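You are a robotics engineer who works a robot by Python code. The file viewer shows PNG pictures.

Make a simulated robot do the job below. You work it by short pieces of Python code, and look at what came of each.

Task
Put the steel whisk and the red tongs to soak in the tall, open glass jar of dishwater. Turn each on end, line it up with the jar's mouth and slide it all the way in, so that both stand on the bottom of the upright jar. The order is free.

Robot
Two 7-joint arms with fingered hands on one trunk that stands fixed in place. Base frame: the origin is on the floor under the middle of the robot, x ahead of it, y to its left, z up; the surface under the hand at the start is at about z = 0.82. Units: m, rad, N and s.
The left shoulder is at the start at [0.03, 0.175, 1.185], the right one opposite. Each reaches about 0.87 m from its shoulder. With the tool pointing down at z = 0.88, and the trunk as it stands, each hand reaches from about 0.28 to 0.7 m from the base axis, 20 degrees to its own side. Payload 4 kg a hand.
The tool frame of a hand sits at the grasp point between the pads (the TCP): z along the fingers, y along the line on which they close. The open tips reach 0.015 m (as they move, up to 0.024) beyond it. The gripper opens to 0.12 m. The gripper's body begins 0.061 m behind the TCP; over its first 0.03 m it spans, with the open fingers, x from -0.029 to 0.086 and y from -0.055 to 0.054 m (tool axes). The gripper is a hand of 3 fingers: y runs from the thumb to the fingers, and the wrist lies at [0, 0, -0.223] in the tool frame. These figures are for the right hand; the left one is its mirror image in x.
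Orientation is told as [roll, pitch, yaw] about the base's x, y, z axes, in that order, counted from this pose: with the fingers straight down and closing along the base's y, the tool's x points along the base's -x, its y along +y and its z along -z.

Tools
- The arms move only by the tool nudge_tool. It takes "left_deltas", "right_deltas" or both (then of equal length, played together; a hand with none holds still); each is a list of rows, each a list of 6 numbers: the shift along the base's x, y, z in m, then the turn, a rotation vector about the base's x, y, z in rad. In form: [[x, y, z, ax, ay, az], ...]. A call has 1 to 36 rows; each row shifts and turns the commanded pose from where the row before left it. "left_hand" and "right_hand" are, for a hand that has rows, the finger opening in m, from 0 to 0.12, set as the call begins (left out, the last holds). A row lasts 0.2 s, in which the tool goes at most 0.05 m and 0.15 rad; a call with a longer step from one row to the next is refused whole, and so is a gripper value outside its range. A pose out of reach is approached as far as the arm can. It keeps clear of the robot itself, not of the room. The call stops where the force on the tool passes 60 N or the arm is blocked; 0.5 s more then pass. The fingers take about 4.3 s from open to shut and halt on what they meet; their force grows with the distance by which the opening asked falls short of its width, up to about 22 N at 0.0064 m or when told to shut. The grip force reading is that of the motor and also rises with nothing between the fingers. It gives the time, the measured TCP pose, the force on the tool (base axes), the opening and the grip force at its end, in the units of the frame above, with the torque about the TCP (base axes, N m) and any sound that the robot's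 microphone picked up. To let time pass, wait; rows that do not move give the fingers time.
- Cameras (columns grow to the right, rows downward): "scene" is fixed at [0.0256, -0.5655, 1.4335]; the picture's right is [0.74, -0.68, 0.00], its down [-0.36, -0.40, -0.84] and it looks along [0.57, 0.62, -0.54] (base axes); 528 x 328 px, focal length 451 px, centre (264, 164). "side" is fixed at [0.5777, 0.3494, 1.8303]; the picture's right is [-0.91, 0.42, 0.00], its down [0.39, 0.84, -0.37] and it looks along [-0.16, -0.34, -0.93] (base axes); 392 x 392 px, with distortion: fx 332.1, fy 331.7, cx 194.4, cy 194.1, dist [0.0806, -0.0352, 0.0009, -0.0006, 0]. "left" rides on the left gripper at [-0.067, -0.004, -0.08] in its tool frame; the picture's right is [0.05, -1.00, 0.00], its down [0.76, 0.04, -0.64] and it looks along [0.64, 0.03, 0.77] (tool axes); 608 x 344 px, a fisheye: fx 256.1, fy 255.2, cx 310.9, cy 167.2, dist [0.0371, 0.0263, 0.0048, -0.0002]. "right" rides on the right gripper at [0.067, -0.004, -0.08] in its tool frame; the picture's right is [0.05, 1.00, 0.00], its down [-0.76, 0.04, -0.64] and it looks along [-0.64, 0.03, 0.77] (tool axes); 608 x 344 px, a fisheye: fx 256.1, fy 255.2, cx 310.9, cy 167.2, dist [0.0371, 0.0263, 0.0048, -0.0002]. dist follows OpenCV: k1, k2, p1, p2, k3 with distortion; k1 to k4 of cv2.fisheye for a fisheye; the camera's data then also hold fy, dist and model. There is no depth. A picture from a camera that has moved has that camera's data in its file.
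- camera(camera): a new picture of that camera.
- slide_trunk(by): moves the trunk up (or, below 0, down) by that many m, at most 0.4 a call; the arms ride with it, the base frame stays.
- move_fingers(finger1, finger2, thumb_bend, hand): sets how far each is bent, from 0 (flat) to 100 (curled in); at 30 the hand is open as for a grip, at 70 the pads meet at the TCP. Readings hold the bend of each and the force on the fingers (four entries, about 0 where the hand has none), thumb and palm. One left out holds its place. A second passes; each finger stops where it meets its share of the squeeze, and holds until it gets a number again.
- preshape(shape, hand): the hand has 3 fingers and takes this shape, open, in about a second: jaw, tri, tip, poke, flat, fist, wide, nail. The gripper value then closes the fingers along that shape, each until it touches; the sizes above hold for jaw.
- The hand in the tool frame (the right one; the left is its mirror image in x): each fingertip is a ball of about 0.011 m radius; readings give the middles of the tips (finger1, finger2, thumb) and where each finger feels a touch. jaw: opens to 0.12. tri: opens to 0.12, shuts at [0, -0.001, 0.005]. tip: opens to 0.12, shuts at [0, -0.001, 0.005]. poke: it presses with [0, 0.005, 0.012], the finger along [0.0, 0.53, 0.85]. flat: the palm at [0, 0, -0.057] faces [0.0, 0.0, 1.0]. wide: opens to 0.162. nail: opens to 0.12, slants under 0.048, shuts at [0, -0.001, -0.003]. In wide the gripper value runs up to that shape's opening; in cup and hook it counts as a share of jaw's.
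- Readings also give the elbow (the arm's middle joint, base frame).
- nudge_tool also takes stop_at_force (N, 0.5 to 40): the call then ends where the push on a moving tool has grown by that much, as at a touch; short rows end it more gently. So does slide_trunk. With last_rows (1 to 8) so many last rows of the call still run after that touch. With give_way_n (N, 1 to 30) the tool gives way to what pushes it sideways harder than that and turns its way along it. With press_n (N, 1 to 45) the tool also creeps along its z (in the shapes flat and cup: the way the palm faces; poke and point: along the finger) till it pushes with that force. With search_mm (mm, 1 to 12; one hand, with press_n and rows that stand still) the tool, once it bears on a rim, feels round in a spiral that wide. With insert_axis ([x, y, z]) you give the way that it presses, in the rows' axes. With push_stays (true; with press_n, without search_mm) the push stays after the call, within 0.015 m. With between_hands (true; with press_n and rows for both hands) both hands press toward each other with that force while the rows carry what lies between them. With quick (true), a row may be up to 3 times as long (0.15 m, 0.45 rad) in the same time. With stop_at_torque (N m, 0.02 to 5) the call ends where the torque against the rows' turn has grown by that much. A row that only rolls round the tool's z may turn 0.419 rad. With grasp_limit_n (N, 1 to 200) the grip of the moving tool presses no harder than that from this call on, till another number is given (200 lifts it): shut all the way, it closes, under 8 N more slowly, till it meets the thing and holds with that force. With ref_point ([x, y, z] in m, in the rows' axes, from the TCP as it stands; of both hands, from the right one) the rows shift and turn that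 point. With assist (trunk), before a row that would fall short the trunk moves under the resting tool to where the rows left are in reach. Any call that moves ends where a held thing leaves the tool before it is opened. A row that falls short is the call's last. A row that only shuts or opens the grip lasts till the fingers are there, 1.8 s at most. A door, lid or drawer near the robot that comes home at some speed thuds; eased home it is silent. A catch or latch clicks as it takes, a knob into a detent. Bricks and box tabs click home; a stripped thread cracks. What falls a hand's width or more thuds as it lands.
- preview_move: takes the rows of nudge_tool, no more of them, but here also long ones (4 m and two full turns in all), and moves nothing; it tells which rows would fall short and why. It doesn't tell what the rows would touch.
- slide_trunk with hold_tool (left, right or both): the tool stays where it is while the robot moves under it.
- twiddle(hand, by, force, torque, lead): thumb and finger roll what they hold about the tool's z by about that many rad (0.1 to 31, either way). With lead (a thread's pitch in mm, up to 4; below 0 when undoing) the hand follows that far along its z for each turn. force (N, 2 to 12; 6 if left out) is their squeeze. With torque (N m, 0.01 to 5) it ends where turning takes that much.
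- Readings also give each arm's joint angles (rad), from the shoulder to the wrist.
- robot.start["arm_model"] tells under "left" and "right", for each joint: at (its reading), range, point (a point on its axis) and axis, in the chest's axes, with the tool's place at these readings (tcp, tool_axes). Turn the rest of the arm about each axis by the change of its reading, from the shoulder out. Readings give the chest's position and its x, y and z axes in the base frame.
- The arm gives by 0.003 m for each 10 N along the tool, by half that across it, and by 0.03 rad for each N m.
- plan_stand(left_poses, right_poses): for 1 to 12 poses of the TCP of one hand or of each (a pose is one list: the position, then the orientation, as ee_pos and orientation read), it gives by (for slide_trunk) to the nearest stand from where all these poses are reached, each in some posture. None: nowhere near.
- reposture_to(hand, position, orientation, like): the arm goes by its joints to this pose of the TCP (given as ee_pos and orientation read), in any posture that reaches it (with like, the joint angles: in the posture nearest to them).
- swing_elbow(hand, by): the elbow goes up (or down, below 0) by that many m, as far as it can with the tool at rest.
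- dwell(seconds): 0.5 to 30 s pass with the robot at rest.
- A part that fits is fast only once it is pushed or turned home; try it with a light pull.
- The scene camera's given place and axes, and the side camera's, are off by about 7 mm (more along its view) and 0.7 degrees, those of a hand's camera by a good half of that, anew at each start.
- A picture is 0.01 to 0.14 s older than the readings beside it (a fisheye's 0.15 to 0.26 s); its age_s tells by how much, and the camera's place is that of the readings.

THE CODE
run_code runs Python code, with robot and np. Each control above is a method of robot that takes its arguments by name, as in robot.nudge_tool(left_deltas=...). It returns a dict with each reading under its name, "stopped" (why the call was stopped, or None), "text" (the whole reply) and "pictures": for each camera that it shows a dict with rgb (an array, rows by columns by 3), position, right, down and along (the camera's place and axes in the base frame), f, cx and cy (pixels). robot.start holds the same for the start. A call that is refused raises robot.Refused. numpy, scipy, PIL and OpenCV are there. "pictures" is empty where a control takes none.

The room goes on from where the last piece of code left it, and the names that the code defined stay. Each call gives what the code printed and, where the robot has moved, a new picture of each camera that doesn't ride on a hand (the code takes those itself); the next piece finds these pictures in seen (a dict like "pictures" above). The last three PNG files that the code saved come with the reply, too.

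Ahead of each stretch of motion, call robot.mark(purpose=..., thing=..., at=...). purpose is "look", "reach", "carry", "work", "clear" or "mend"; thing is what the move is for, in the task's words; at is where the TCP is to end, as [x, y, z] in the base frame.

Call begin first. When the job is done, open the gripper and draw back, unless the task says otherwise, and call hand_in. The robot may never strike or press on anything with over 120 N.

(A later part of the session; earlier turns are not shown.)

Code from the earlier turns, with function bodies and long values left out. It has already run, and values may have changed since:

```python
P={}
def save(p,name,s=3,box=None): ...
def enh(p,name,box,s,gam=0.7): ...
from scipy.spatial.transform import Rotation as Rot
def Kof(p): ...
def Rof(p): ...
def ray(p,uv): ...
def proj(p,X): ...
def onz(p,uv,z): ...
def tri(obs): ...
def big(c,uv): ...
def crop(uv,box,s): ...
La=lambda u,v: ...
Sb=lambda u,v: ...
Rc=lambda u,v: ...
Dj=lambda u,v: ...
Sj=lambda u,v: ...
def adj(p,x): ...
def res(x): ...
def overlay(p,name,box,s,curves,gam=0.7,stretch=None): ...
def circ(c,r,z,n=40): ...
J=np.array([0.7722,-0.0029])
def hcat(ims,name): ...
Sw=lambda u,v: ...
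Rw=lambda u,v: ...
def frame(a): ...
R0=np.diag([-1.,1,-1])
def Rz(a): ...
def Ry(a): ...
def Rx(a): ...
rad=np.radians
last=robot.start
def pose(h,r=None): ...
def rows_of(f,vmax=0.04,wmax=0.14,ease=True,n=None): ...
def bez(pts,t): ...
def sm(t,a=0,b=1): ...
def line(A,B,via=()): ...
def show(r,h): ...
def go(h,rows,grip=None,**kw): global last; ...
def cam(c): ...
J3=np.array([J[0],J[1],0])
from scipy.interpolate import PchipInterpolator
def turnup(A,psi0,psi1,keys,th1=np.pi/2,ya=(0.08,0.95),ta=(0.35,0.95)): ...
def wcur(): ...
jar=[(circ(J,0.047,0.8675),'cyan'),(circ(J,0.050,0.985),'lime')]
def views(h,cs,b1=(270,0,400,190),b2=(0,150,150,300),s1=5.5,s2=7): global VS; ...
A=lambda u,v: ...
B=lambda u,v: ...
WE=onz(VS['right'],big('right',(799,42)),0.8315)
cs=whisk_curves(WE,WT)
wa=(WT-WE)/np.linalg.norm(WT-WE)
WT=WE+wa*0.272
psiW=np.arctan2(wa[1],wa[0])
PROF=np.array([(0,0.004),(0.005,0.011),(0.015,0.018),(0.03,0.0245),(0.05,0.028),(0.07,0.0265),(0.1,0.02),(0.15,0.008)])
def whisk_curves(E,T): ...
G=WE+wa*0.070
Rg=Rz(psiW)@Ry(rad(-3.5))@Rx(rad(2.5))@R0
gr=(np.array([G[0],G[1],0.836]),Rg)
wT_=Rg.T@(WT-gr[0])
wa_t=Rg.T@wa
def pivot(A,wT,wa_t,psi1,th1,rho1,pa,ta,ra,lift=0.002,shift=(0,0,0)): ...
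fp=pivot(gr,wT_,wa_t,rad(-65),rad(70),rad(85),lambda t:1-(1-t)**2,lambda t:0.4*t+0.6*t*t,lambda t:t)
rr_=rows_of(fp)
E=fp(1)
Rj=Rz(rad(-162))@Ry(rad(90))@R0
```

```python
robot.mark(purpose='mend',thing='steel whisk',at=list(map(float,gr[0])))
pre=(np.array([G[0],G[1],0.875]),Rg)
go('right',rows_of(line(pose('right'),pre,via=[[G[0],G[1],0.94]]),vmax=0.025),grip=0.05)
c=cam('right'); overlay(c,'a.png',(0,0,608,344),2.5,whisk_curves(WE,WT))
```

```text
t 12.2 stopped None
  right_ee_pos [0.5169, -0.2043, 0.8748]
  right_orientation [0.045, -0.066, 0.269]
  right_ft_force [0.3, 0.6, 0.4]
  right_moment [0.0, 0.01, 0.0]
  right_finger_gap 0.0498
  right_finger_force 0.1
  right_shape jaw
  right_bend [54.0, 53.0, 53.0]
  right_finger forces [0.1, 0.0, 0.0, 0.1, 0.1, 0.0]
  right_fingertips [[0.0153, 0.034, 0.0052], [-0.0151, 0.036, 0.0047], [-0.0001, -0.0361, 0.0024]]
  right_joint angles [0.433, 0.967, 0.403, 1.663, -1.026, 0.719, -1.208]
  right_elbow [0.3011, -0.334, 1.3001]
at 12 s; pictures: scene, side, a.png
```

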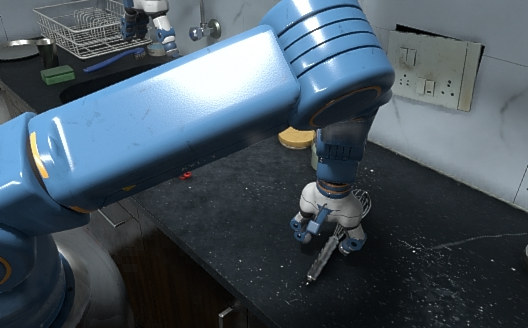

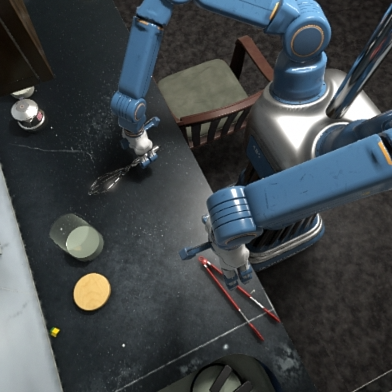

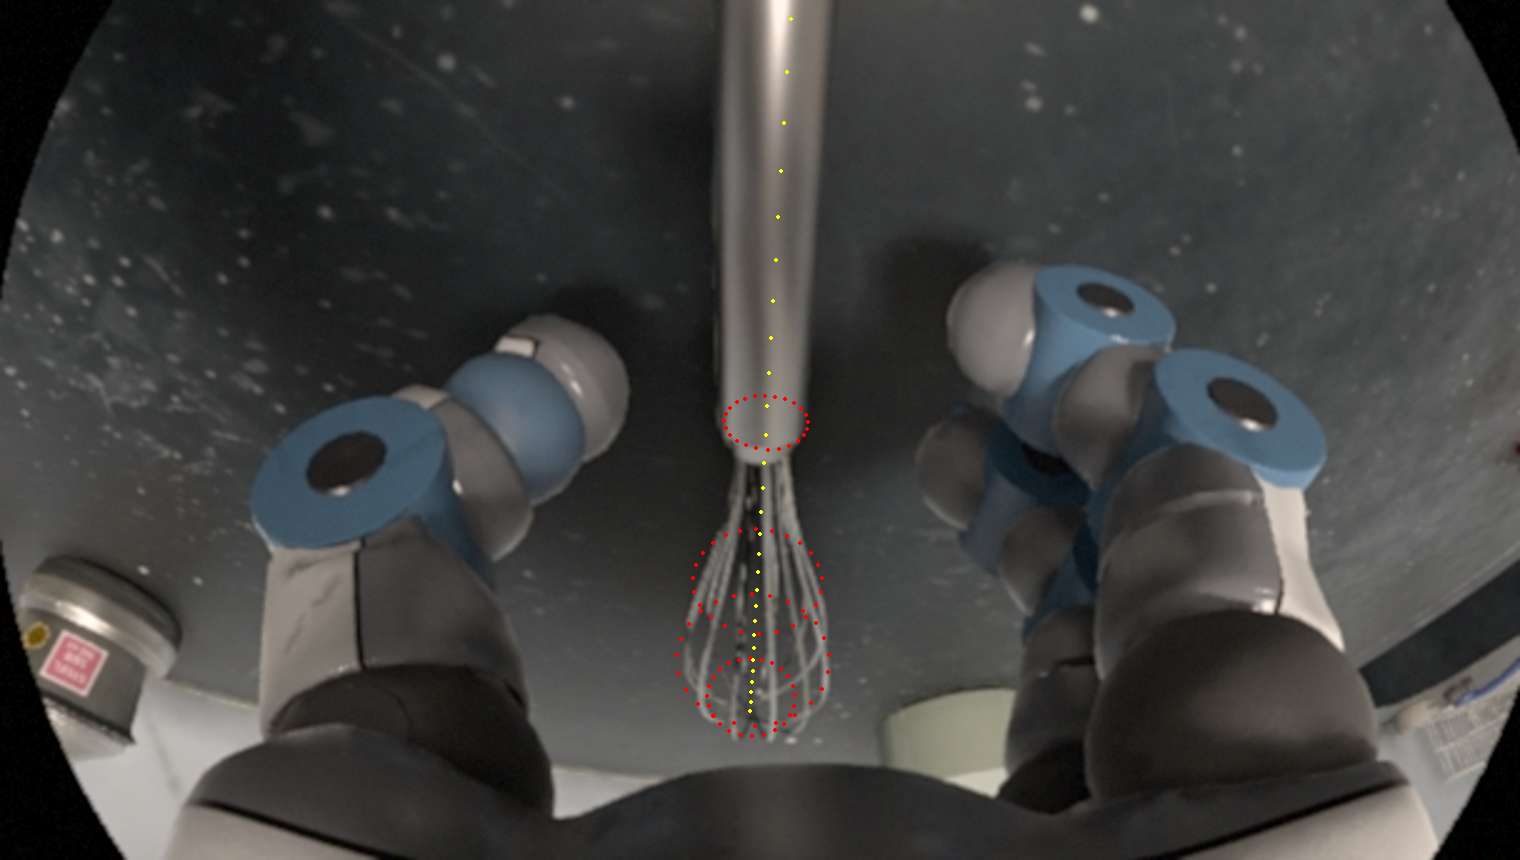

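```python
tgt=gr[0]-Rg[:,1]*0.001; tgt[2]=0.8348
go('right',rows_of(line(pose('right'),(tgt,Rg)),vmax=0.012),stop_at_force=3)
go('right',[[0,0,0,0,0,0]],grip=0.0)
c=cam('right'); overlay(c,'a.png',(0,0,608,344),2.5,whisk_curves(WE,WT))
```

```text
t 14.5 stopped stopped in row 5 (right hand): the force on the tool changed by as much as was asked; the commanded pose now lies on the row's line, as far along as the tool got
  right_ee_pos [0.5147, -0.2049, 0.8383]
  right_orientation [0.042, -0.053, 0.266]
  right_ft_force [0.8, 0.0, 0.5]
  right_moment [-0.05, 0.0, -0.01]
  right_finger_gap 0.0494
  right_finger_force 0.1
  right_shape jaw
  right_bend [54.0, 53.0, 53.0]
  right_finger forces [0.0, 0.0, 0.0, 0.0, 1.4, 0.0]
  right_fingertips [[0.0153, 0.034, 0.0052], [-0.0151, 0.036, 0.0047], [-0.0001, -0.0361, 0.0024]]
  right_touch [None, None, [0.0075, -0.0395, 0.0162]]
  right_joint angles [0.421, 1.042, 0.353, 1.625, -1.065, 0.675, -1.185]
  right_elbow [0.314, -0.328, 1.2758]
t 16.7 stopped None
  right_ee_pos [0.5148, -0.2049, 0.8378]
  right_orientation [0.042, -0.054, 0.267]
  right_ft_force [-0.8, -1.3, -0.4]
  right_mean force [-0.18, -0.38, 1.09]
  right_moment [-0.05, 0.03, -0.01]
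  right_finger_gap 0.0149
  right_finger_force 22.0
  right_shape jaw
  right_bend [67.0, 66.0, 64.0]
  right_finger forces [11.0, 9.1, 0.1, 0.1, 20.3, 0.1]
  right_fingertips [[0.0153, 0.0158, 0.0044], [-0.0155, 0.017, 0.004], [0.0004, -0.0212, 0.0032]]
  right_touch [[0.0151, 0.0077, 0.0046], [-0.0149, 0.0088, 0.002], [-0.0008, -0.0123, 0.0043]]
  right_joint angles [0.421, 1.044, 0.354, 1.625, -1.063, 0.677, -1.189]
  right_elbow [0.3126, -0.3277, 1.2736]
at 17 s; pictures: scene, side, a.png
```

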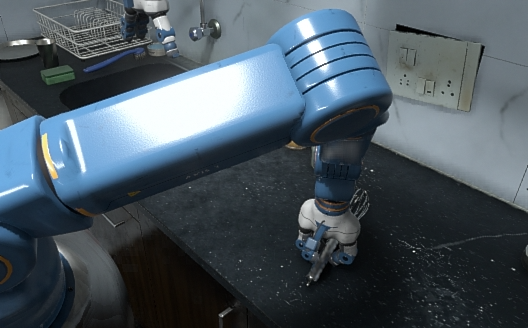

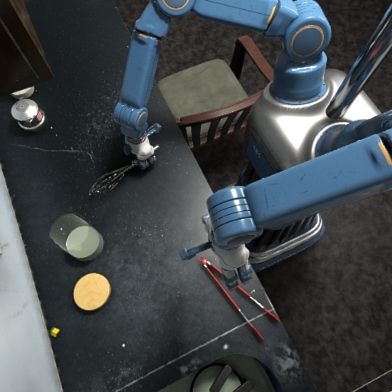

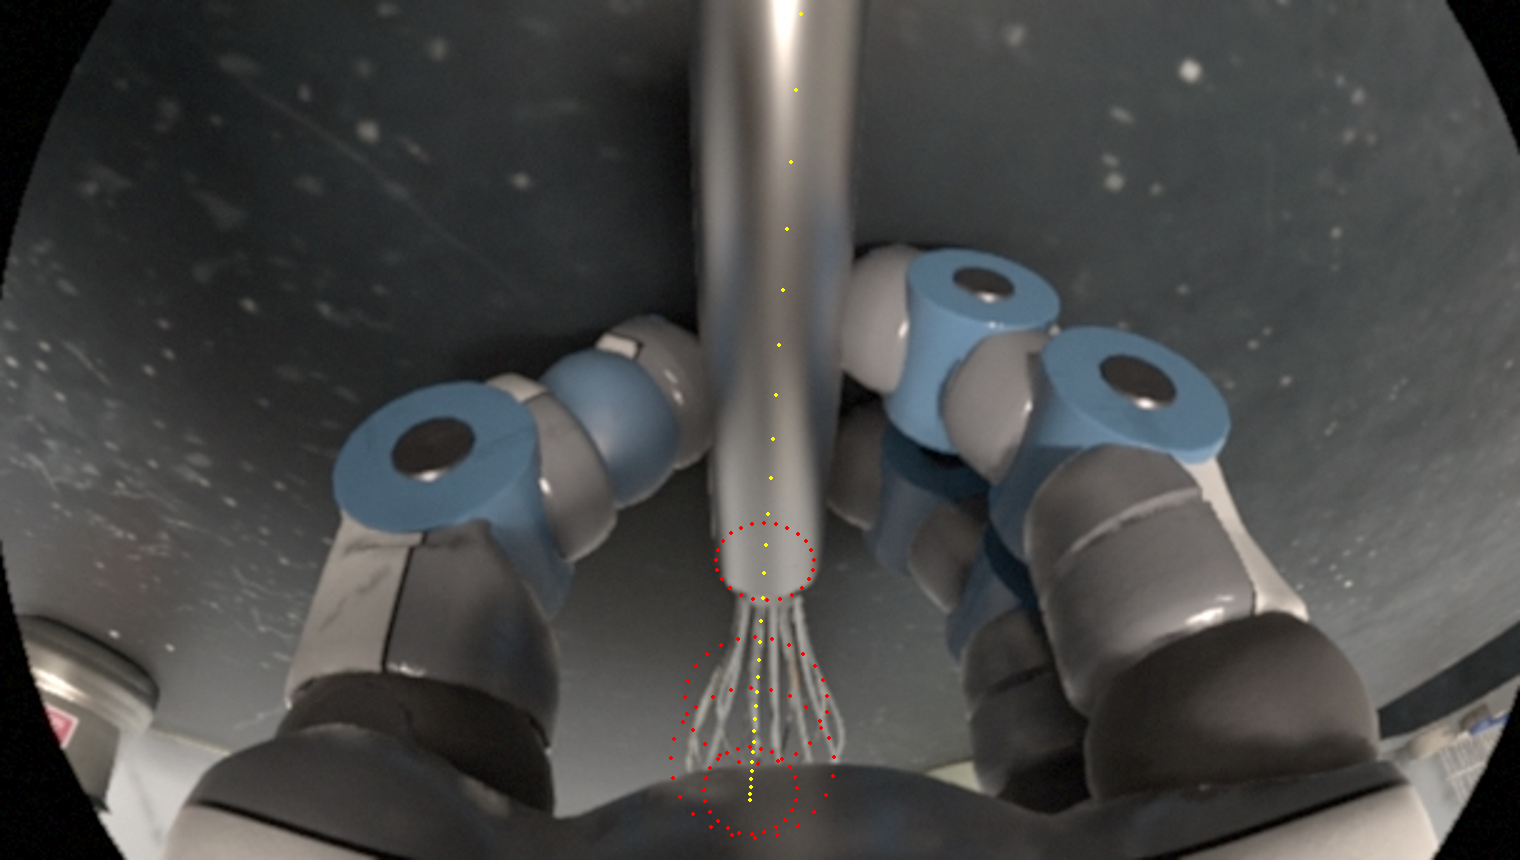

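```python
p0,R0g=pose('right')
wE=R0g.T@(WE-p0); wT=R0g.T@(WT-p0); print(wE,wT)
wE[1]=-0.003; wT[1]=0.002; wE[2]+=0.001; wT[2]+=0.001
wa_t=(wT-wE)/np.linalg.norm(wT-wE)
fp=pivot((p0,R0g),wT,wa_t,rad(-65),rad(70),rad(85),lambda t:sm(t,-0.15,1)/(1-sm(0,-0.15,1))-sm(0,-0.15,1)/(1-sm(0,-0.15,1)),lambda t:0.45*t+0.55*t*t,lambda t:0.6*t+0.4*t*t,lift=0.003)
pv=robot.preview_move(right_deltas=rows_of(fp))['text']; print(pv)
for t in np.linspace(0,1,11):
    p,R=fp(t); print(round(t,2),p,'thumb low',round((p+R@[0,-0.021,0.003])[2]-0.013,4),'wrist',p+R@[0,0,-0.223])
grip_pic=c
if 'every row' in pv:
    robot.mark(purpose='carry',thing='steel whisk',at=[float(J[0]),float(J[1]),1.215])
    go('right',rows_of(lambda t:fp(0.65*t),wmax=0.1))
    views('right',wcur(),b1=(260,130,440,300),b2=(60,120,190,250))
```

```text
[0.0689 0.0007 0.0026] [-0.203   0.0008 -0.001 ]
every row is in reach
right fingertips at the last pose, as now bent (base frame): [[0.682, -0.162, 1.035], [0.686, -0.172, 1.007], [0.666, -0.137, 1.008]]
0.0 [ 0.5148 -0.2049  0.8378] thumb low 0.8209 wrist [ 0.5057 -0.2171  1.0603]
0.1 [ 0.5134 -0.191   0.848 ] thumb low 0.8292 wrist [ 0.521  -0.2204  1.069 ]
0.2 [ 0.5146 -0.1713  0.8606] thumb low 0.8397 wrist [ 0.5354 -0.2244  1.0762]
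0.3 [ 0.5209 -0.1484  0.8754] thumb low 0.8524 wrist [ 0.5468 -0.2321  1.0804]
0.4 [ 0.5341 -0.1251  0.8926] thumb low 0.8676 wrist [ 0.5523 -0.2433  1.0807]
0.5 [ 0.5546 -0.1054  0.9121] thumb low 0.8855 wrist [ 0.5497 -0.2561  1.0763]
0.6 [ 0.5805 -0.0935  0.9333] thumb low 0.9059 wrist [ 0.5385 -0.267   1.0669]
0.7 [ 0.6087 -0.092   0.9557] thumb low 0.9284 wrist [ 0.5213 -0.2723  1.0536]
0.8 [ 0.6346 -0.1027  0.9776] thumb low 0.9515 wrist [ 0.5016 -0.2713  1.0377]
0.9 [ 0.6556 -0.1248  0.9972] thumb low 0.9737 wrist [ 0.4846 -0.2655  1.0229]
1.0 [ 0.6722 -0.1559  1.0131] thumb low 0.9933 wrist [ 0.4749 -0.2597  1.0138]
t 20.8 stopped None
  right_ee_pos [0.5943, -0.0924, 0.9472]
  right_orientation [0.869, 0.63, -0.808]
  right_ft_force [-0.7, 0.4, -1.1]
  right_moment [0.05, -0.01, -0.01]
  right_finger_gap 0.0153
  right_finger_force 21.6
  right_shape jaw
  right_bend [66.0, 72.0, 64.0]
  right_finger forces [11.8, 8.8, 0.0, 0.0, 21.0, 0.0]
  right_fingertips [[0.0153, 0.0158, 0.0044], [-0.0153, 0.0161, 0.0033], [0.0001, -0.0207, 0.003]]
  right_touch [[0.0153, 0.0079, 0.0041], [-0.0147, 0.0086, 0.001], [0.0005, -0.0117, 0.0037]]
  right_joint angles [0.763, 1.232, 0.834, 1.471, -0.14, 0.552, -0.833]
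  right_elbow [0.2814, -0.396, 1.199]
at 21 s; pictures: scene, side, a.png, b.png
```

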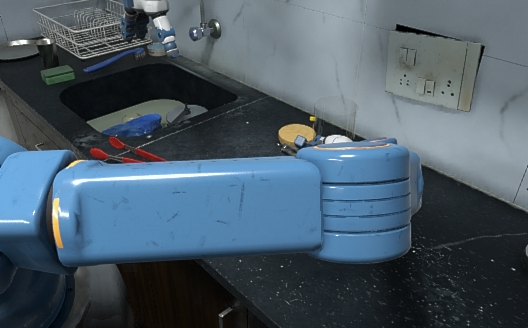

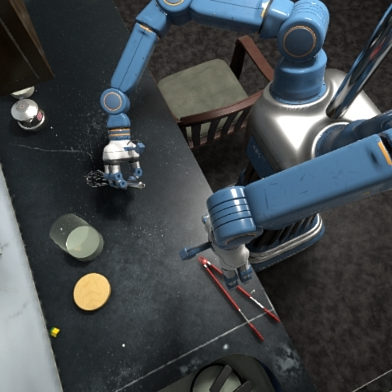

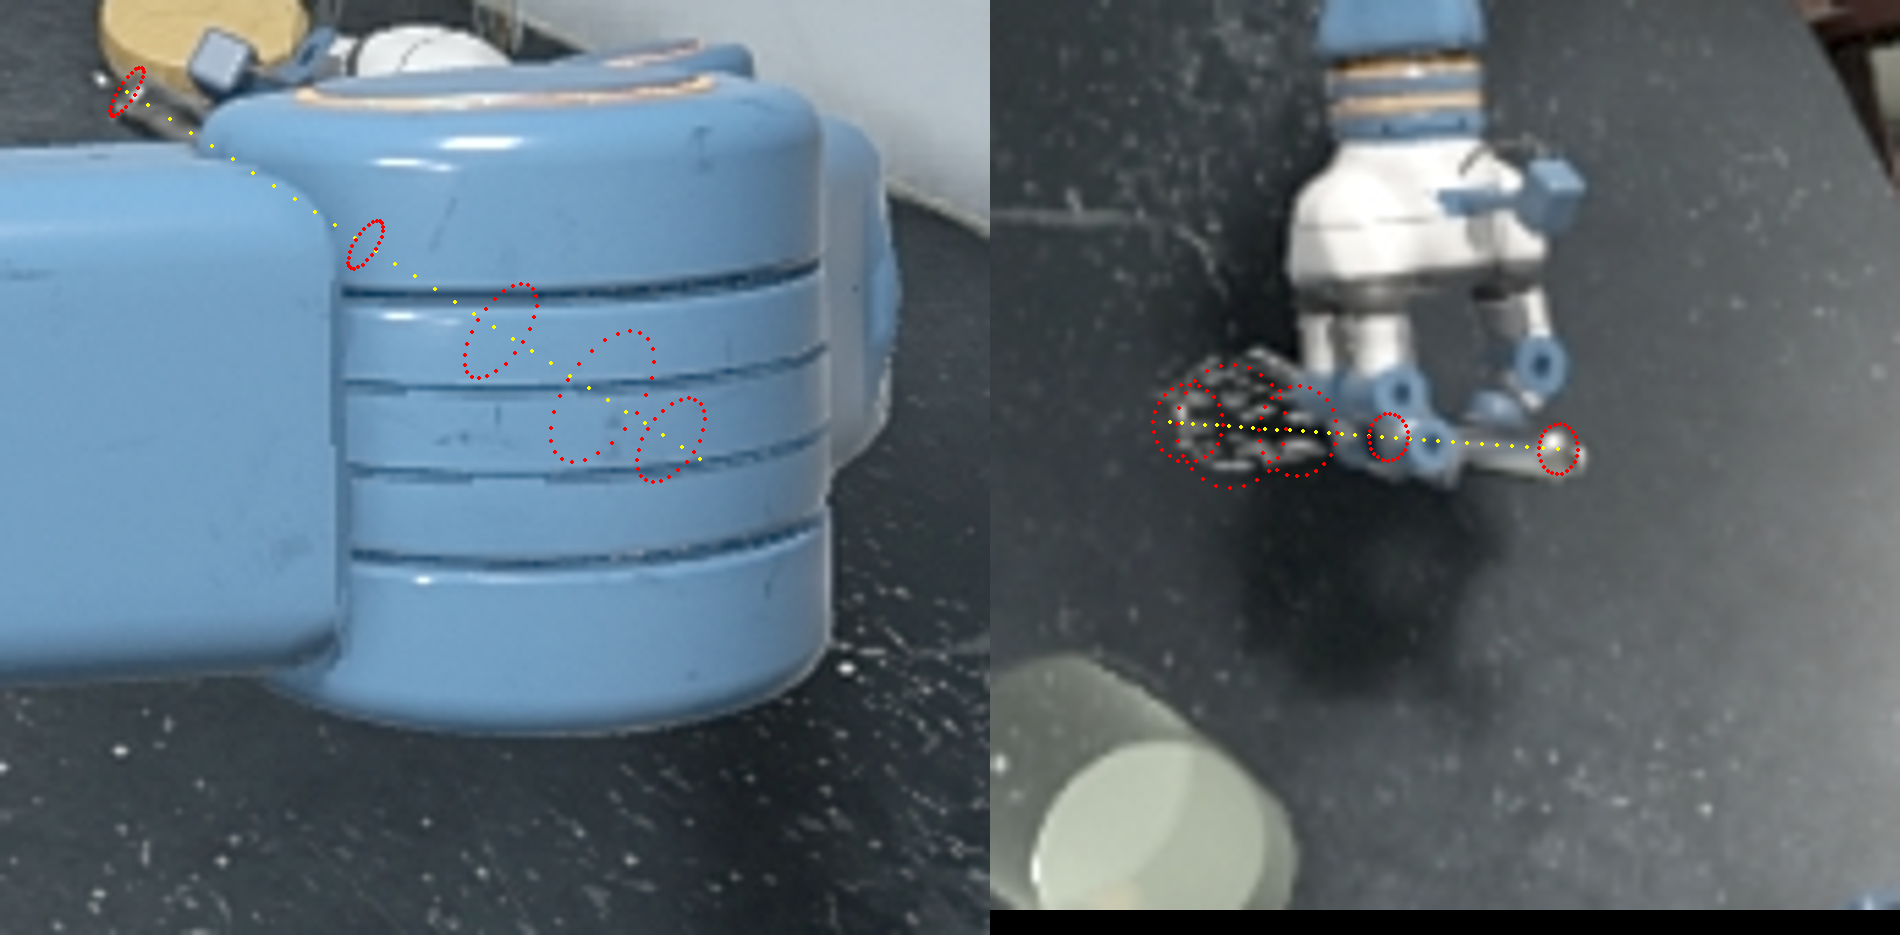

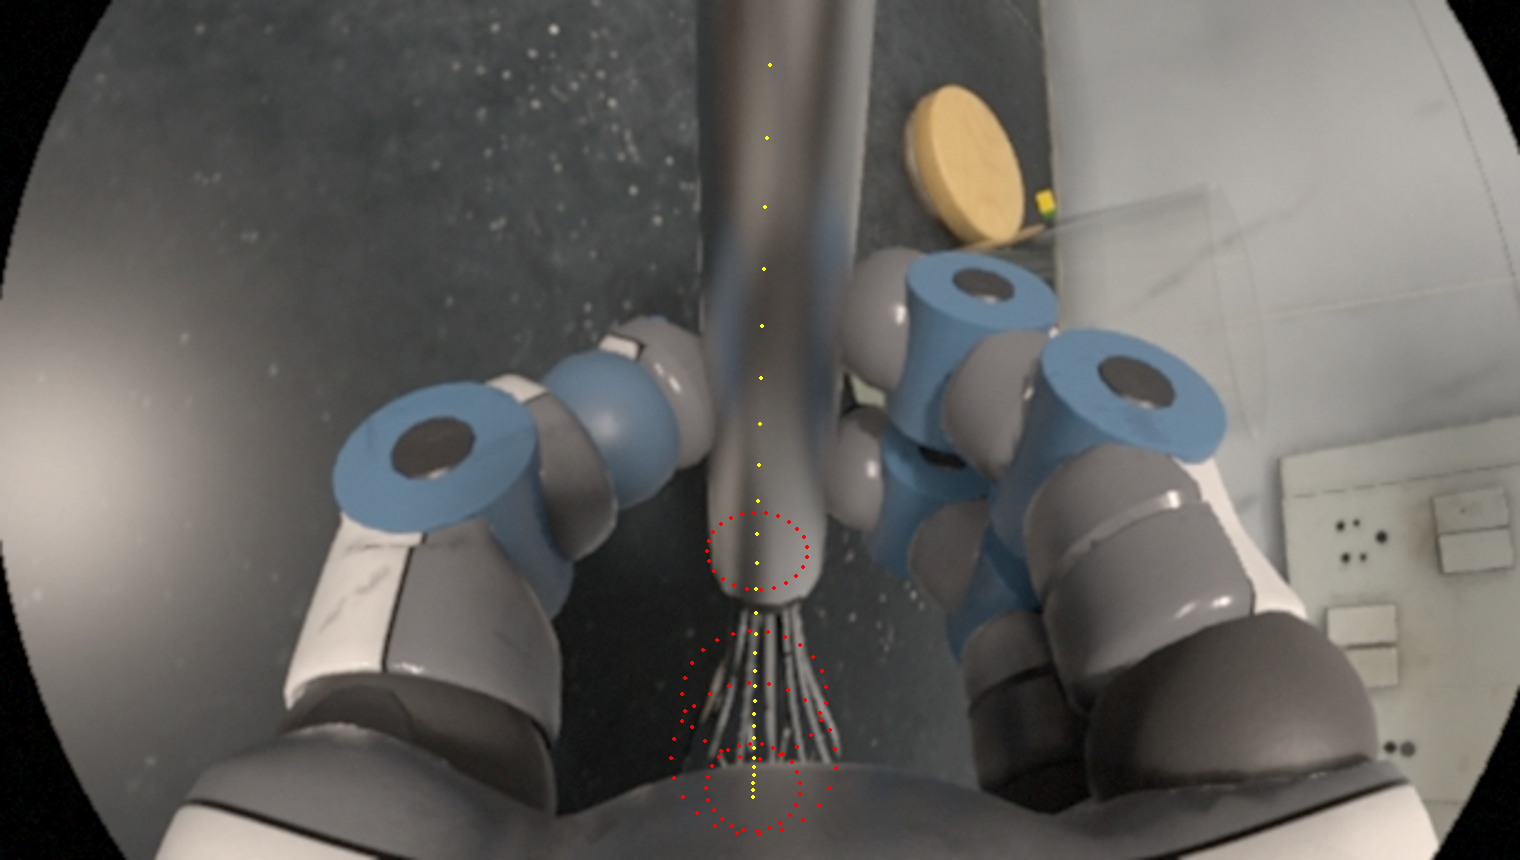

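```python
b=(240,80,480,320)
hcat([overlay(grip_pic,None,b,4,[]),overlay(VS['right'],None,b,4,[])],'a.png')
overlay(VS['right'],'b.png',(330,40,540,220),6,jar+[(circ(J,0.05,0.821),'blue')])
print(last['text'])
```

```text
time: 20.8
left_ee_pos: [0.4591, 0.235, 1.142]
left_orientation: [0.0, 0.0, -0.001]
left_ft_force: [-0.2, -0.7, -0.4]
left_moment: [0.02, 0.0, -0.01]
left_finger_gap: 0.1198
left_finger_force: 0.0
left_shape: jaw
left_bend: [30.0, 30.0, 30.0]
left_finger forces: [0.0, 0.1, 0.1, 0.0, 0.0, 0.0]
left_fingertips: [[-0.0147, 0.0705, 0.0048], [0.0147, 0.0707, 0.0048], [0.0011, -0.0719, 0.0029]]
left_joint angles: [-0.007, 0.328, 0.01, 1.733, -0.394, 1.119, 1.768]
left_elbow: [0.17, 0.2765, 1.4711]
right_ee_pos: [0.5943, -0.0924, 0.9472]
right_orientation: [0.869, 0.63, -0.808]
right_ft_force: [-0.7, 0.4, -1.1]
right_moment: [0.05, -0.01, -0.01]
right_finger_gap: 0.0153
right_finger_force: 21.6
right_shape: jaw
right_bend: [66.0, 72.0, 64.0]
right_finger forces: [11.8, 8.8, 0.0, 0.0, 21.0, 0.0]
right_fingertips: [[0.0153, 0.0158, 0.0044], [-0.0153, 0.0161, 0.0033], [0.0001, -0.0207, 0.003]]
right_touch: [[0.0153, 0.0079, 0.0041], [-0.0147, 0.0086, 0.001], [0.0005, -0.0117, 0.0037]]
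right_joint angles: [0.763, 1.232, 0.834, 1.471, -0.14, 0.552, -0.833]
right_elbow: [0.2814, -0.396, 1.199]
right joints allow a turn about the tool's z of: [4.712, -2.793]
trunk travel left (down, up): [-0.246, 0.294]
chest position: [-0.0004, 0.0003, 1.1848]
chest axes: [[1.0, 0.0, -0.0004], [0.0, 1.0, 0.0001], [0.0004, -0.0001, 1.0]]
at 21 s; pictures: a.png, b.png
```

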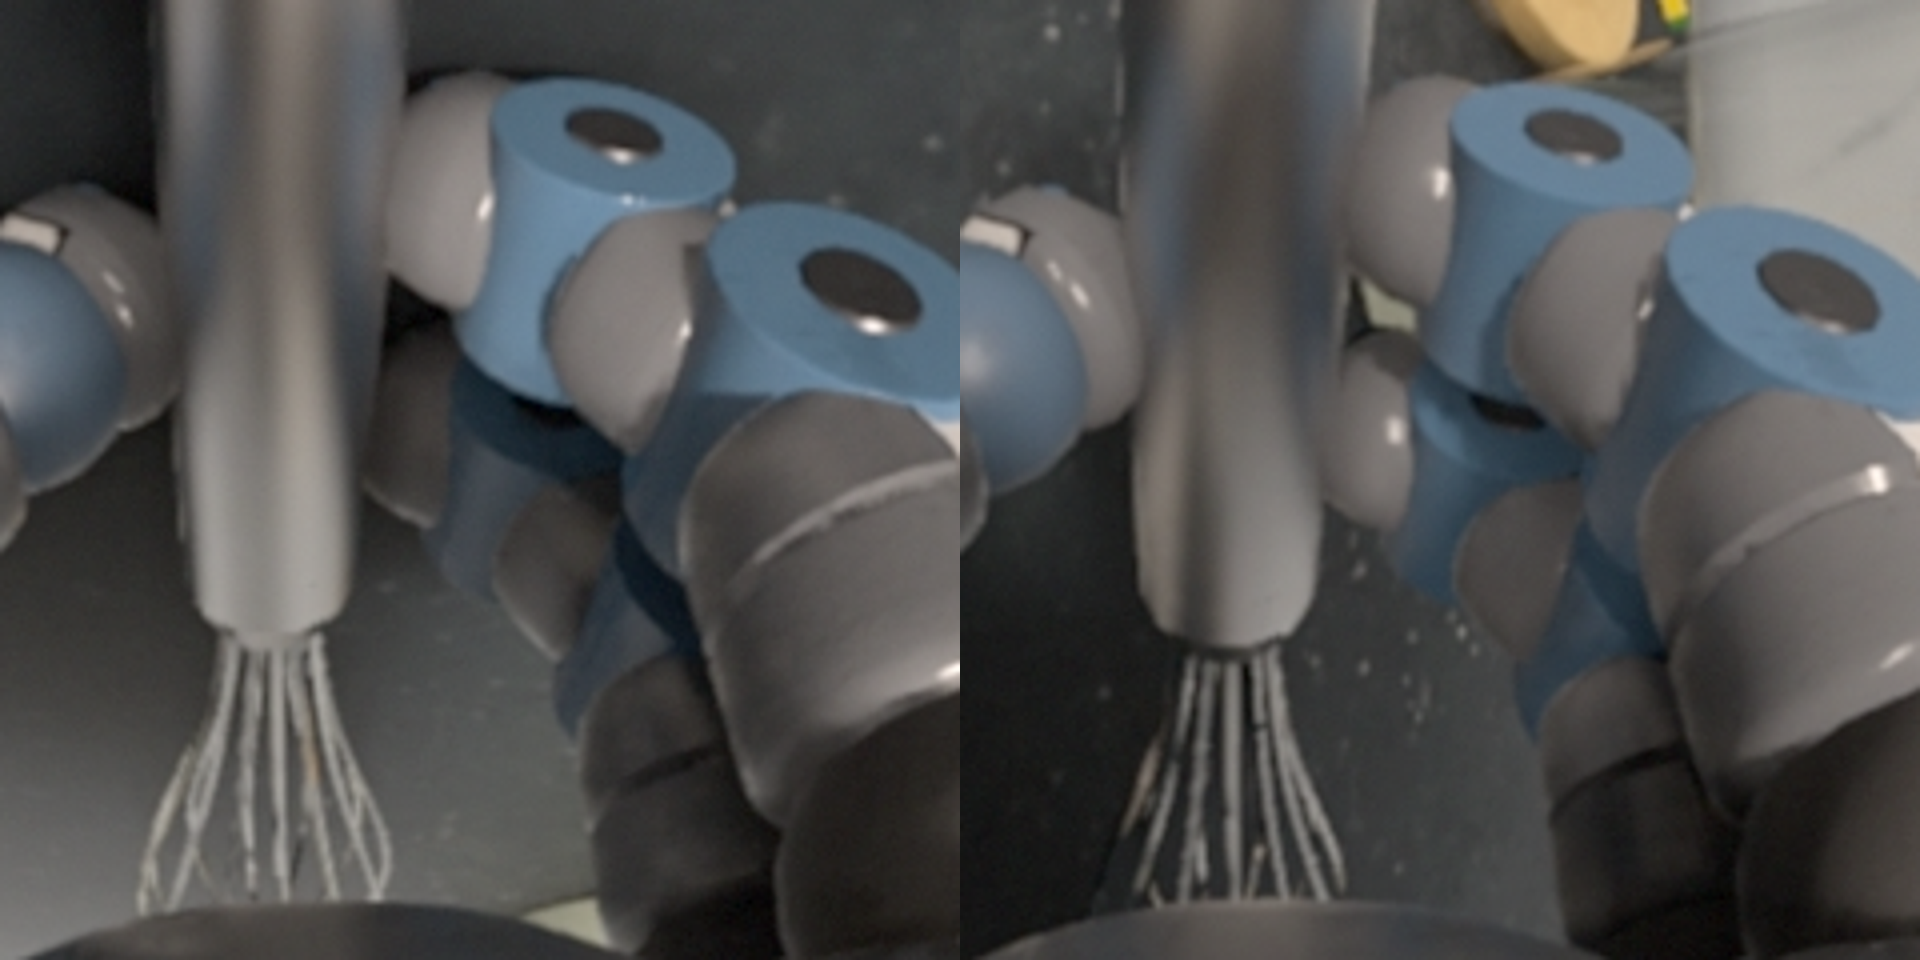

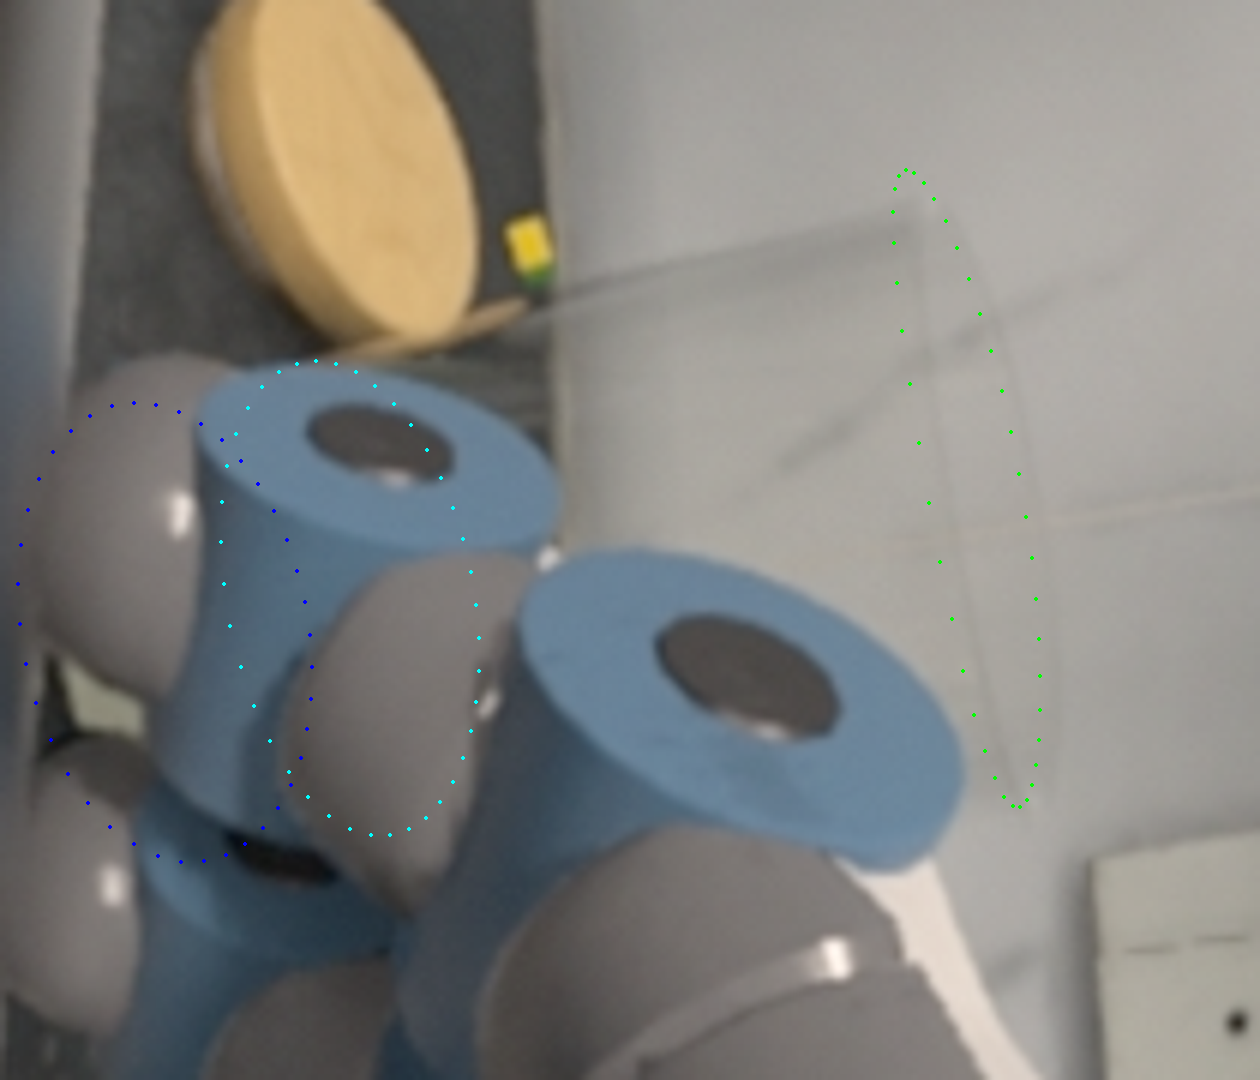

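```python
def chain(*fs):
    def f(t):
        i=min(int(t*len(fs)),len(fs)-1); return fs[i](t*len(fs)-i)
    return f
Rv=Rz(rad(-155))@Ry(rad(91))@R0
Rj=Rz(rad(-162))@Ry(rad(91))@R0
A0=pose('right')
f=line(A0,(np.array([0.672,-0.125,1.08]),Rv),via=[[0.635,-0.09,1.015]])
for t in np.linspace(0,1,11):
    p,R=f(t); print(round(t,2),p,'tip',p+R@wT,'g in tool',R.T@[0,0,-1.])
rows=rows_of(f,wmax=0.11,vmax=0.03); pv=robot.preview_move(right_deltas=rows)['text']; print(len(rows),pv)
if 'every row' in pv and min((f(t)[0]+f(t)[1]@wT)[2] for t in np.linspace(0.02,1,30))>=(A0[0]+A0[1]@wT)[2]-0.0005:
    go('right',rows)
    views('right',wcur()+jar,b1=(280,30,440,230),b2=(40,120,170,270),s1=5)
```

```text
0.0 [ 0.5943 -0.0924  0.9472] tip [ 0.7092 -0.2108  0.8288] g in tool [-0.5891 -0.6171  0.5217]
0.1 [ 0.6024 -0.0923  0.9607] tip [ 0.7033 -0.2087  0.8285] g in tool [-0.6572 -0.6041  0.4508]
0.2 [ 0.6104 -0.0929  0.9742] tip [ 0.6974 -0.2048  0.8288] g in tool [-0.722  -0.5779  0.3805]
0.3 [ 0.6184 -0.0943  0.9876] tip [ 0.6916 -0.1991  0.8299] g in tool [-0.7823 -0.5391  0.312 ]
0.4 [ 0.6263 -0.0965  1.001 ] tip [ 0.6863 -0.1917  0.832 ] g in tool [-0.837  -0.4884  0.2467]
0.5 [ 0.6341 -0.0993  1.0143] tip [ 0.6817 -0.1829  0.8354] g in tool [-0.8851 -0.4267  0.1858]
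0.6 [ 0.6418 -0.103   1.0276] tip [ 0.6779 -0.1728  0.8403] g in tool [-0.9256 -0.3553  0.1304]
0.7 [ 0.6495 -0.1074  1.0407] tip [ 0.6753 -0.1617  0.8468] g in tool [-0.9579 -0.2753  0.0815]
0.8 [ 0.6571 -0.1125  1.0539] tip [ 0.674  -0.1498  0.855 ] g in tool [-0.9813 -0.1883  0.0401]
0.9 [ 0.6646 -0.1184  1.067 ] tip [ 0.6742 -0.1376  0.8651] g in tool [-0.9954 -0.096   0.0069]
1.0 [ 0.672 -0.125  1.08 ] tip [ 0.676  -0.1253  0.877 ] g in tool [-0.9998 -0.     -0.0175]
14 every row is in reach
right fingertips at the last pose, as now bent (base frame): [[0.684, -0.136, 1.094], [0.683, -0.136, 1.064], [0.667, -0.104, 1.079]]
t 24.6 stopped None
  right_ee_pos [0.6727, -0.1218, 1.0799]
  right_orientation [2.98, 1.554, 0.272]
  right_ft_force [0.0, -0.1, -0.2]
  right_moment [0.0, 0.02, 0.03]
  right_finger_gap 0.0149
  right_finger_force 21.7
  right_shape jaw
  right_bend [66.0, 66.0, 64.0]
  right_finger forces [11.7, 8.3, 0.0, 0.0, 20.1, 0.0]
  right_fingertips [[0.0153, 0.0158, 0.0044], [-0.0142, 0.0171, 0.0051], [0.0001, -0.0207, 0.003]]
  right_touch [[0.0156, 0.0076, 0.0052], [-0.0154, 0.009, 0.0023], [0.0007, -0.0116, 0.0041]]
  right_joint angles [1.044, 1.798, 1.508, 1.796, 0.113, -0.361, -0.646]
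  right_elbow [0.2255, -0.3955, 1.0261]
at 25 s; pictures: scene, side, a.png, b.png
```

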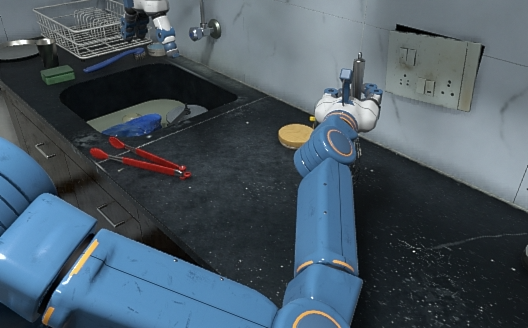

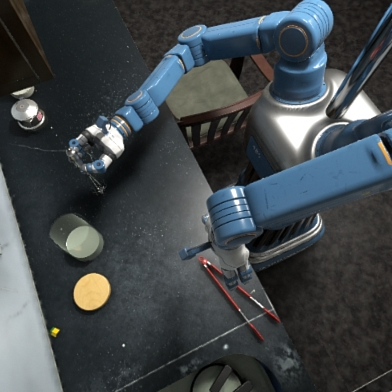

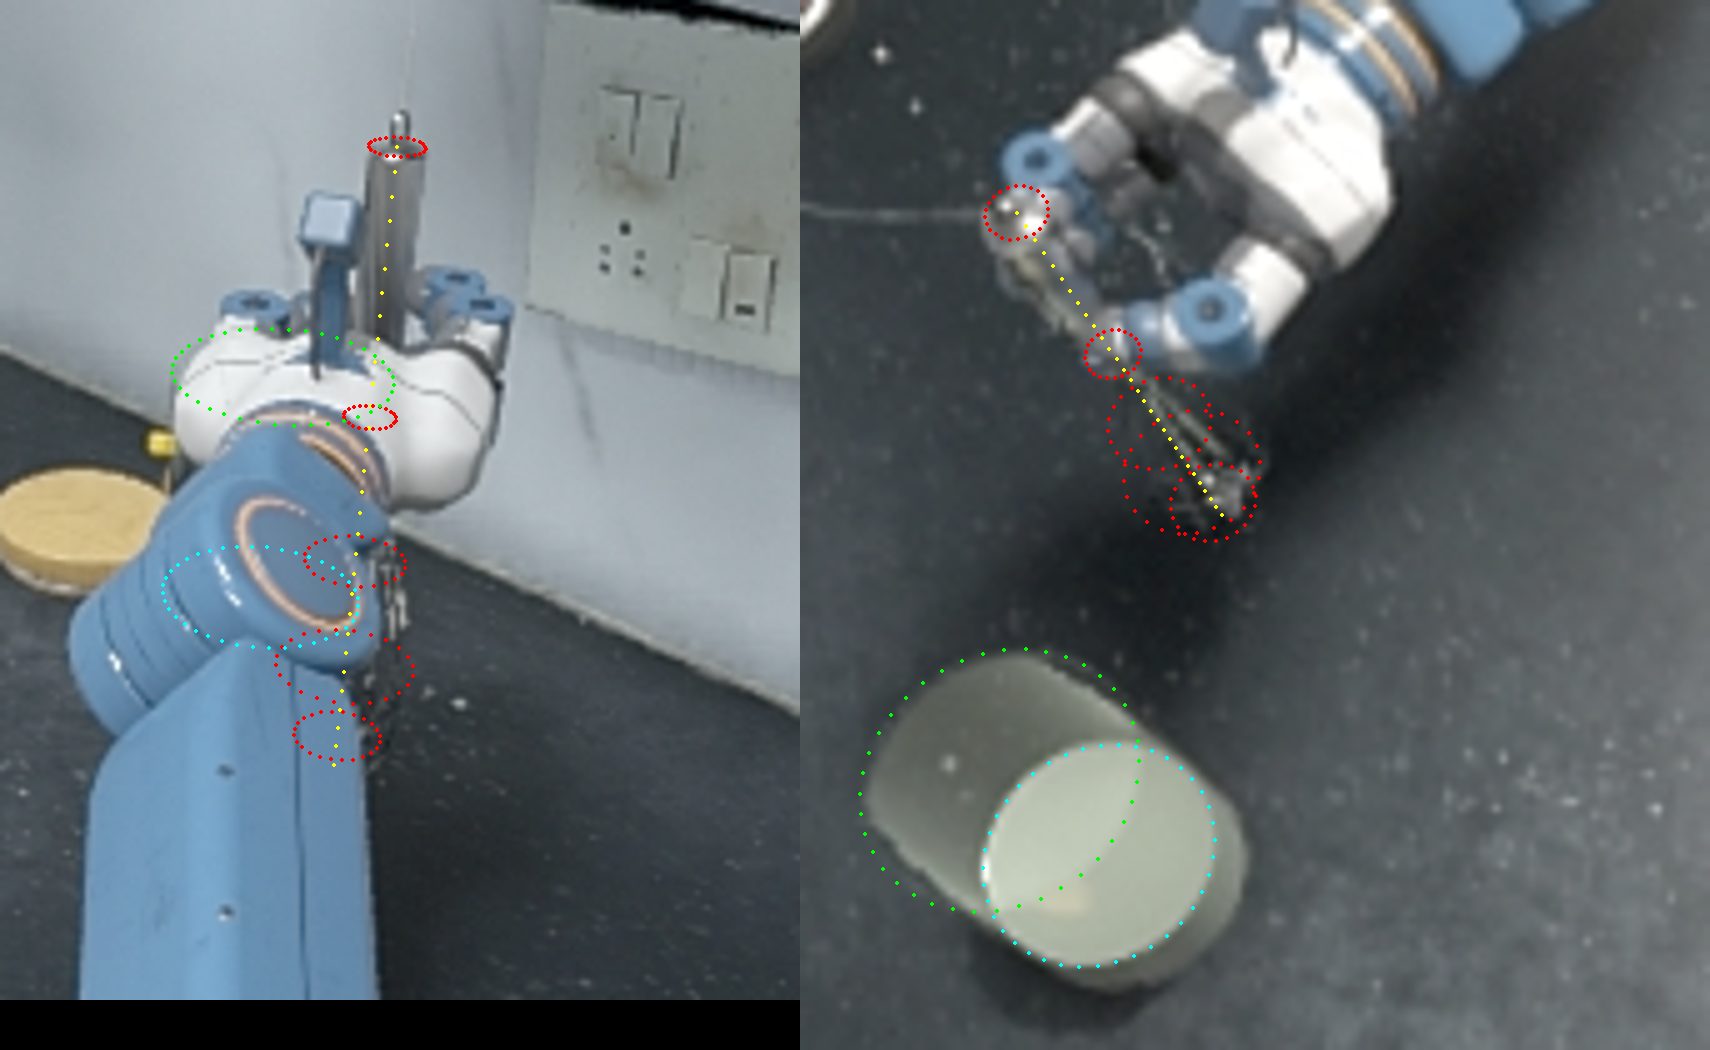

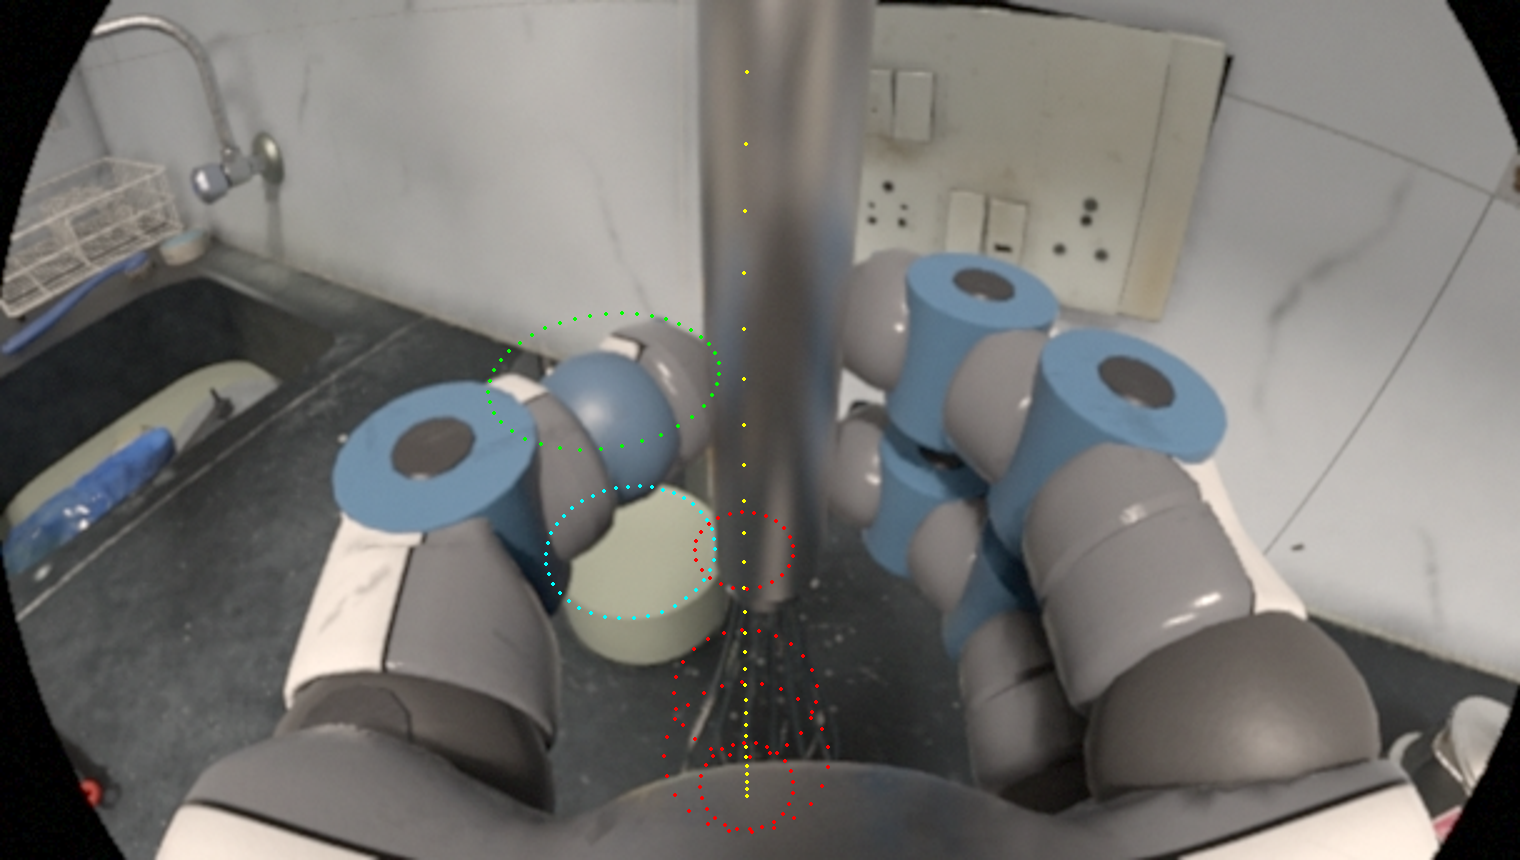

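```python
MOUNT={}
for h in ['left','right']:
    p,R=pose(h,robot.start); MOUNT[h]=(R.T@(P[h]['position']-p),R.T@Rof(P[h])); print(h,MOUNT[h][0])
def rpose(h):
    return np.array(last[h+'_ee_pos']),Rot.from_euler('xyz',last[h+'_orientation']).as_matrix()@R0
def cpose(h):
    c=robot.camera(camera=h)['pictures'][h]; R=Rot.from_matrix(Rof(c)@MOUNT[h][1].T).as_matrix(); return c['position']-R@MOUNT[h][0],R
a,b=rpose('right'),cpose('right'); print(a[0],b[0],Rot.from_matrix(a[1]@b[1].T).as_rotvec())
wT[2]=-0.005; wE[2]=0.005; wE[1]=-0.002; wT[1]=0.003; wa_t=(wT-wE)/np.linalg.norm(wT-wE)
u=np.array([np.cos(rad(-25)),np.sin(rad(-25)),0])
def align(R,a_t,d):
    a=R@a_t; v=np.cross(a,d); return Rot.from_rotvec(v/np.linalg.norm(v)*np.arctan2(np.linalg.norm(v),a@d)).as_matrix()@R
Rj=align(Rz(rad(-167))@Ry(rad(90))@R0,wa_t,np.array([0,0,-1.]))
top=J3+u*0.003+[0,0,1.012]-Rj@wT; print(top)
f=line(b,(top,Rj),via=[[0.665,-0.095,1.2],[0.68,-0.06,1.235]])
for t in np.linspace(0,1,11):
    p,R=f(t); tip=p+R@wT; print(p,tip,round(np.linalg.norm(tip[:2]-J),3),'cam',p+R@[0.086,0,-0.08])
rows=rows_of(f,vmax=0.03); pv=robot.preview_move(right_deltas=rows)['text']; print(len(rows),pv)
```

```text
left [-0.0681 -0.0064 -0.0813]
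right [ 0.0665 -0.0037 -0.0782]
[ 0.6727 -0.1218  1.0799] [ 0.6719 -0.1246  1.0802] [ 0.0002 -0.0002 -0.0062]
[ 0.7727 -0.0054  1.2151]
[ 0.6719 -0.1246  1.0802] [ 0.6719 -0.1285  0.8771] 0.161 cam [ 0.5981 -0.159   1.1649]
[ 0.6705 -0.1155  1.1136] [ 0.6707 -0.1189  0.9105] 0.154 cam [ 0.596  -0.1486  1.1981]
[ 0.6708 -0.1061  1.1421] [ 0.6712 -0.1089  0.939 ] 0.146 cam [ 0.5955 -0.1378  1.2265]
[ 0.6731 -0.0961  1.1659] [ 0.6737 -0.0984  0.9628] 0.137 cam [ 0.597  -0.1264  1.2501]
[ 0.6777 -0.0856  1.1852] [ 0.6785 -0.0874  0.9821] 0.126 cam [ 0.6008 -0.1145  1.2691]
[ 0.6849 -0.0744  1.2   ] [ 0.6859 -0.0757  0.9969] 0.113 cam [ 0.6074 -0.1019  1.2838]
[ 0.6952 -0.0624  1.2107] [ 0.6964 -0.0632  1.0076] 0.097 cam [ 0.6169 -0.0885  1.2943]
[ 0.7087 -0.0496  1.2174] [ 0.7102 -0.0499  1.0143] 0.078 cam [ 0.6298 -0.0743  1.3008]
[ 0.7259 -0.0359  1.2202] [ 0.7276 -0.0357  1.0171] 0.055 cam [ 0.6465 -0.0591  1.3035]
[ 0.7472 -0.0212  1.2194] [ 0.7491 -0.0205  1.0163] 0.029 cam [ 0.6671 -0.0429  1.3025]
[ 0.7727 -0.0054  1.2151] [ 0.7749 -0.0042  1.012 ] 0.003 cam [ 0.6921 -0.0256  1.2981]
10 every row is in reach
right fingertips at the last pose, as now bent (base frame): [[0.781, -0.019, 1.229], [0.782, -0.019, 1.199], [0.772, 0.016, 1.215]]
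at 25 s; pictures: scene, side
```

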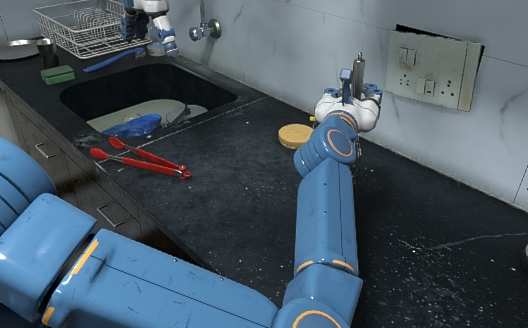

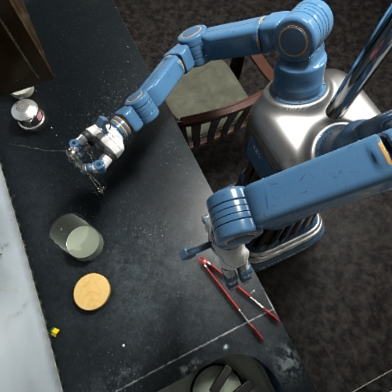

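```python
MOUNT['right']=(np.array([0.067,-0.004,-0.08]),MOUNT['right'][1]); MOUNT['left']=(np.array([-0.067,-0.004,-0.08]),MOUNT['left'][1])
robot.mark(purpose='carry',thing='steel whisk',at=[0.808,-0.02,1.026])
go('right',rows)
def wcur():
    p,R=cpose('right'); print('pose',p,'tip',p+R@wT); return whisk_curves(p+R@wE,p+R@wT)
views('right',wcur()+jar,b1=(280,0,410,190),b2=(0,140,130,280),s1=5.5)
hcat([overlay(VS['scene'],None,(300,50,380,180),8,[]),overlay(VS['side'],None,(20,180,120,280),10,[])],'c.png')
```

```text
t 27.2 stopped None
  right_ee_pos [0.7738, -0.003, 1.2131]
  right_orientation [-2.61, 1.523, 0.761]
  right_ft_force [0.2, 0.5, -1.2]
  right_moment [-0.01, 0.04, -0.02]
  right_finger_gap 0.0154
  right_finger_force 21.4
  right_shape jaw
  right_bend [66.0, 67.0, 64.0]
  right_finger forces [11.7, 8.9, 0.0, 0.0, 20.7, 0.0]
  right_fingertips [[0.0153, 0.0158, 0.0044], [-0.0151, 0.0173, 0.0035], [0.0001, -0.0207, 0.003]]
  right_touch [[0.0152, 0.0079, 0.0052], [-0.0148, 0.0091, 0.0021], [-0.0001, -0.0122, 0.0033]]
  right_joint angles [0.426, 1.712, 1.688, 1.375, -0.003, -0.717, -0.494]
  right_elbow [0.3439, -0.2589, 1.1095]
pose [ 0.7729 -0.0053  1.214 ] tip [ 0.7755 -0.0032  1.0109]
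at 27 s; pictures: scene, side, a.png, b.png, c.png
```

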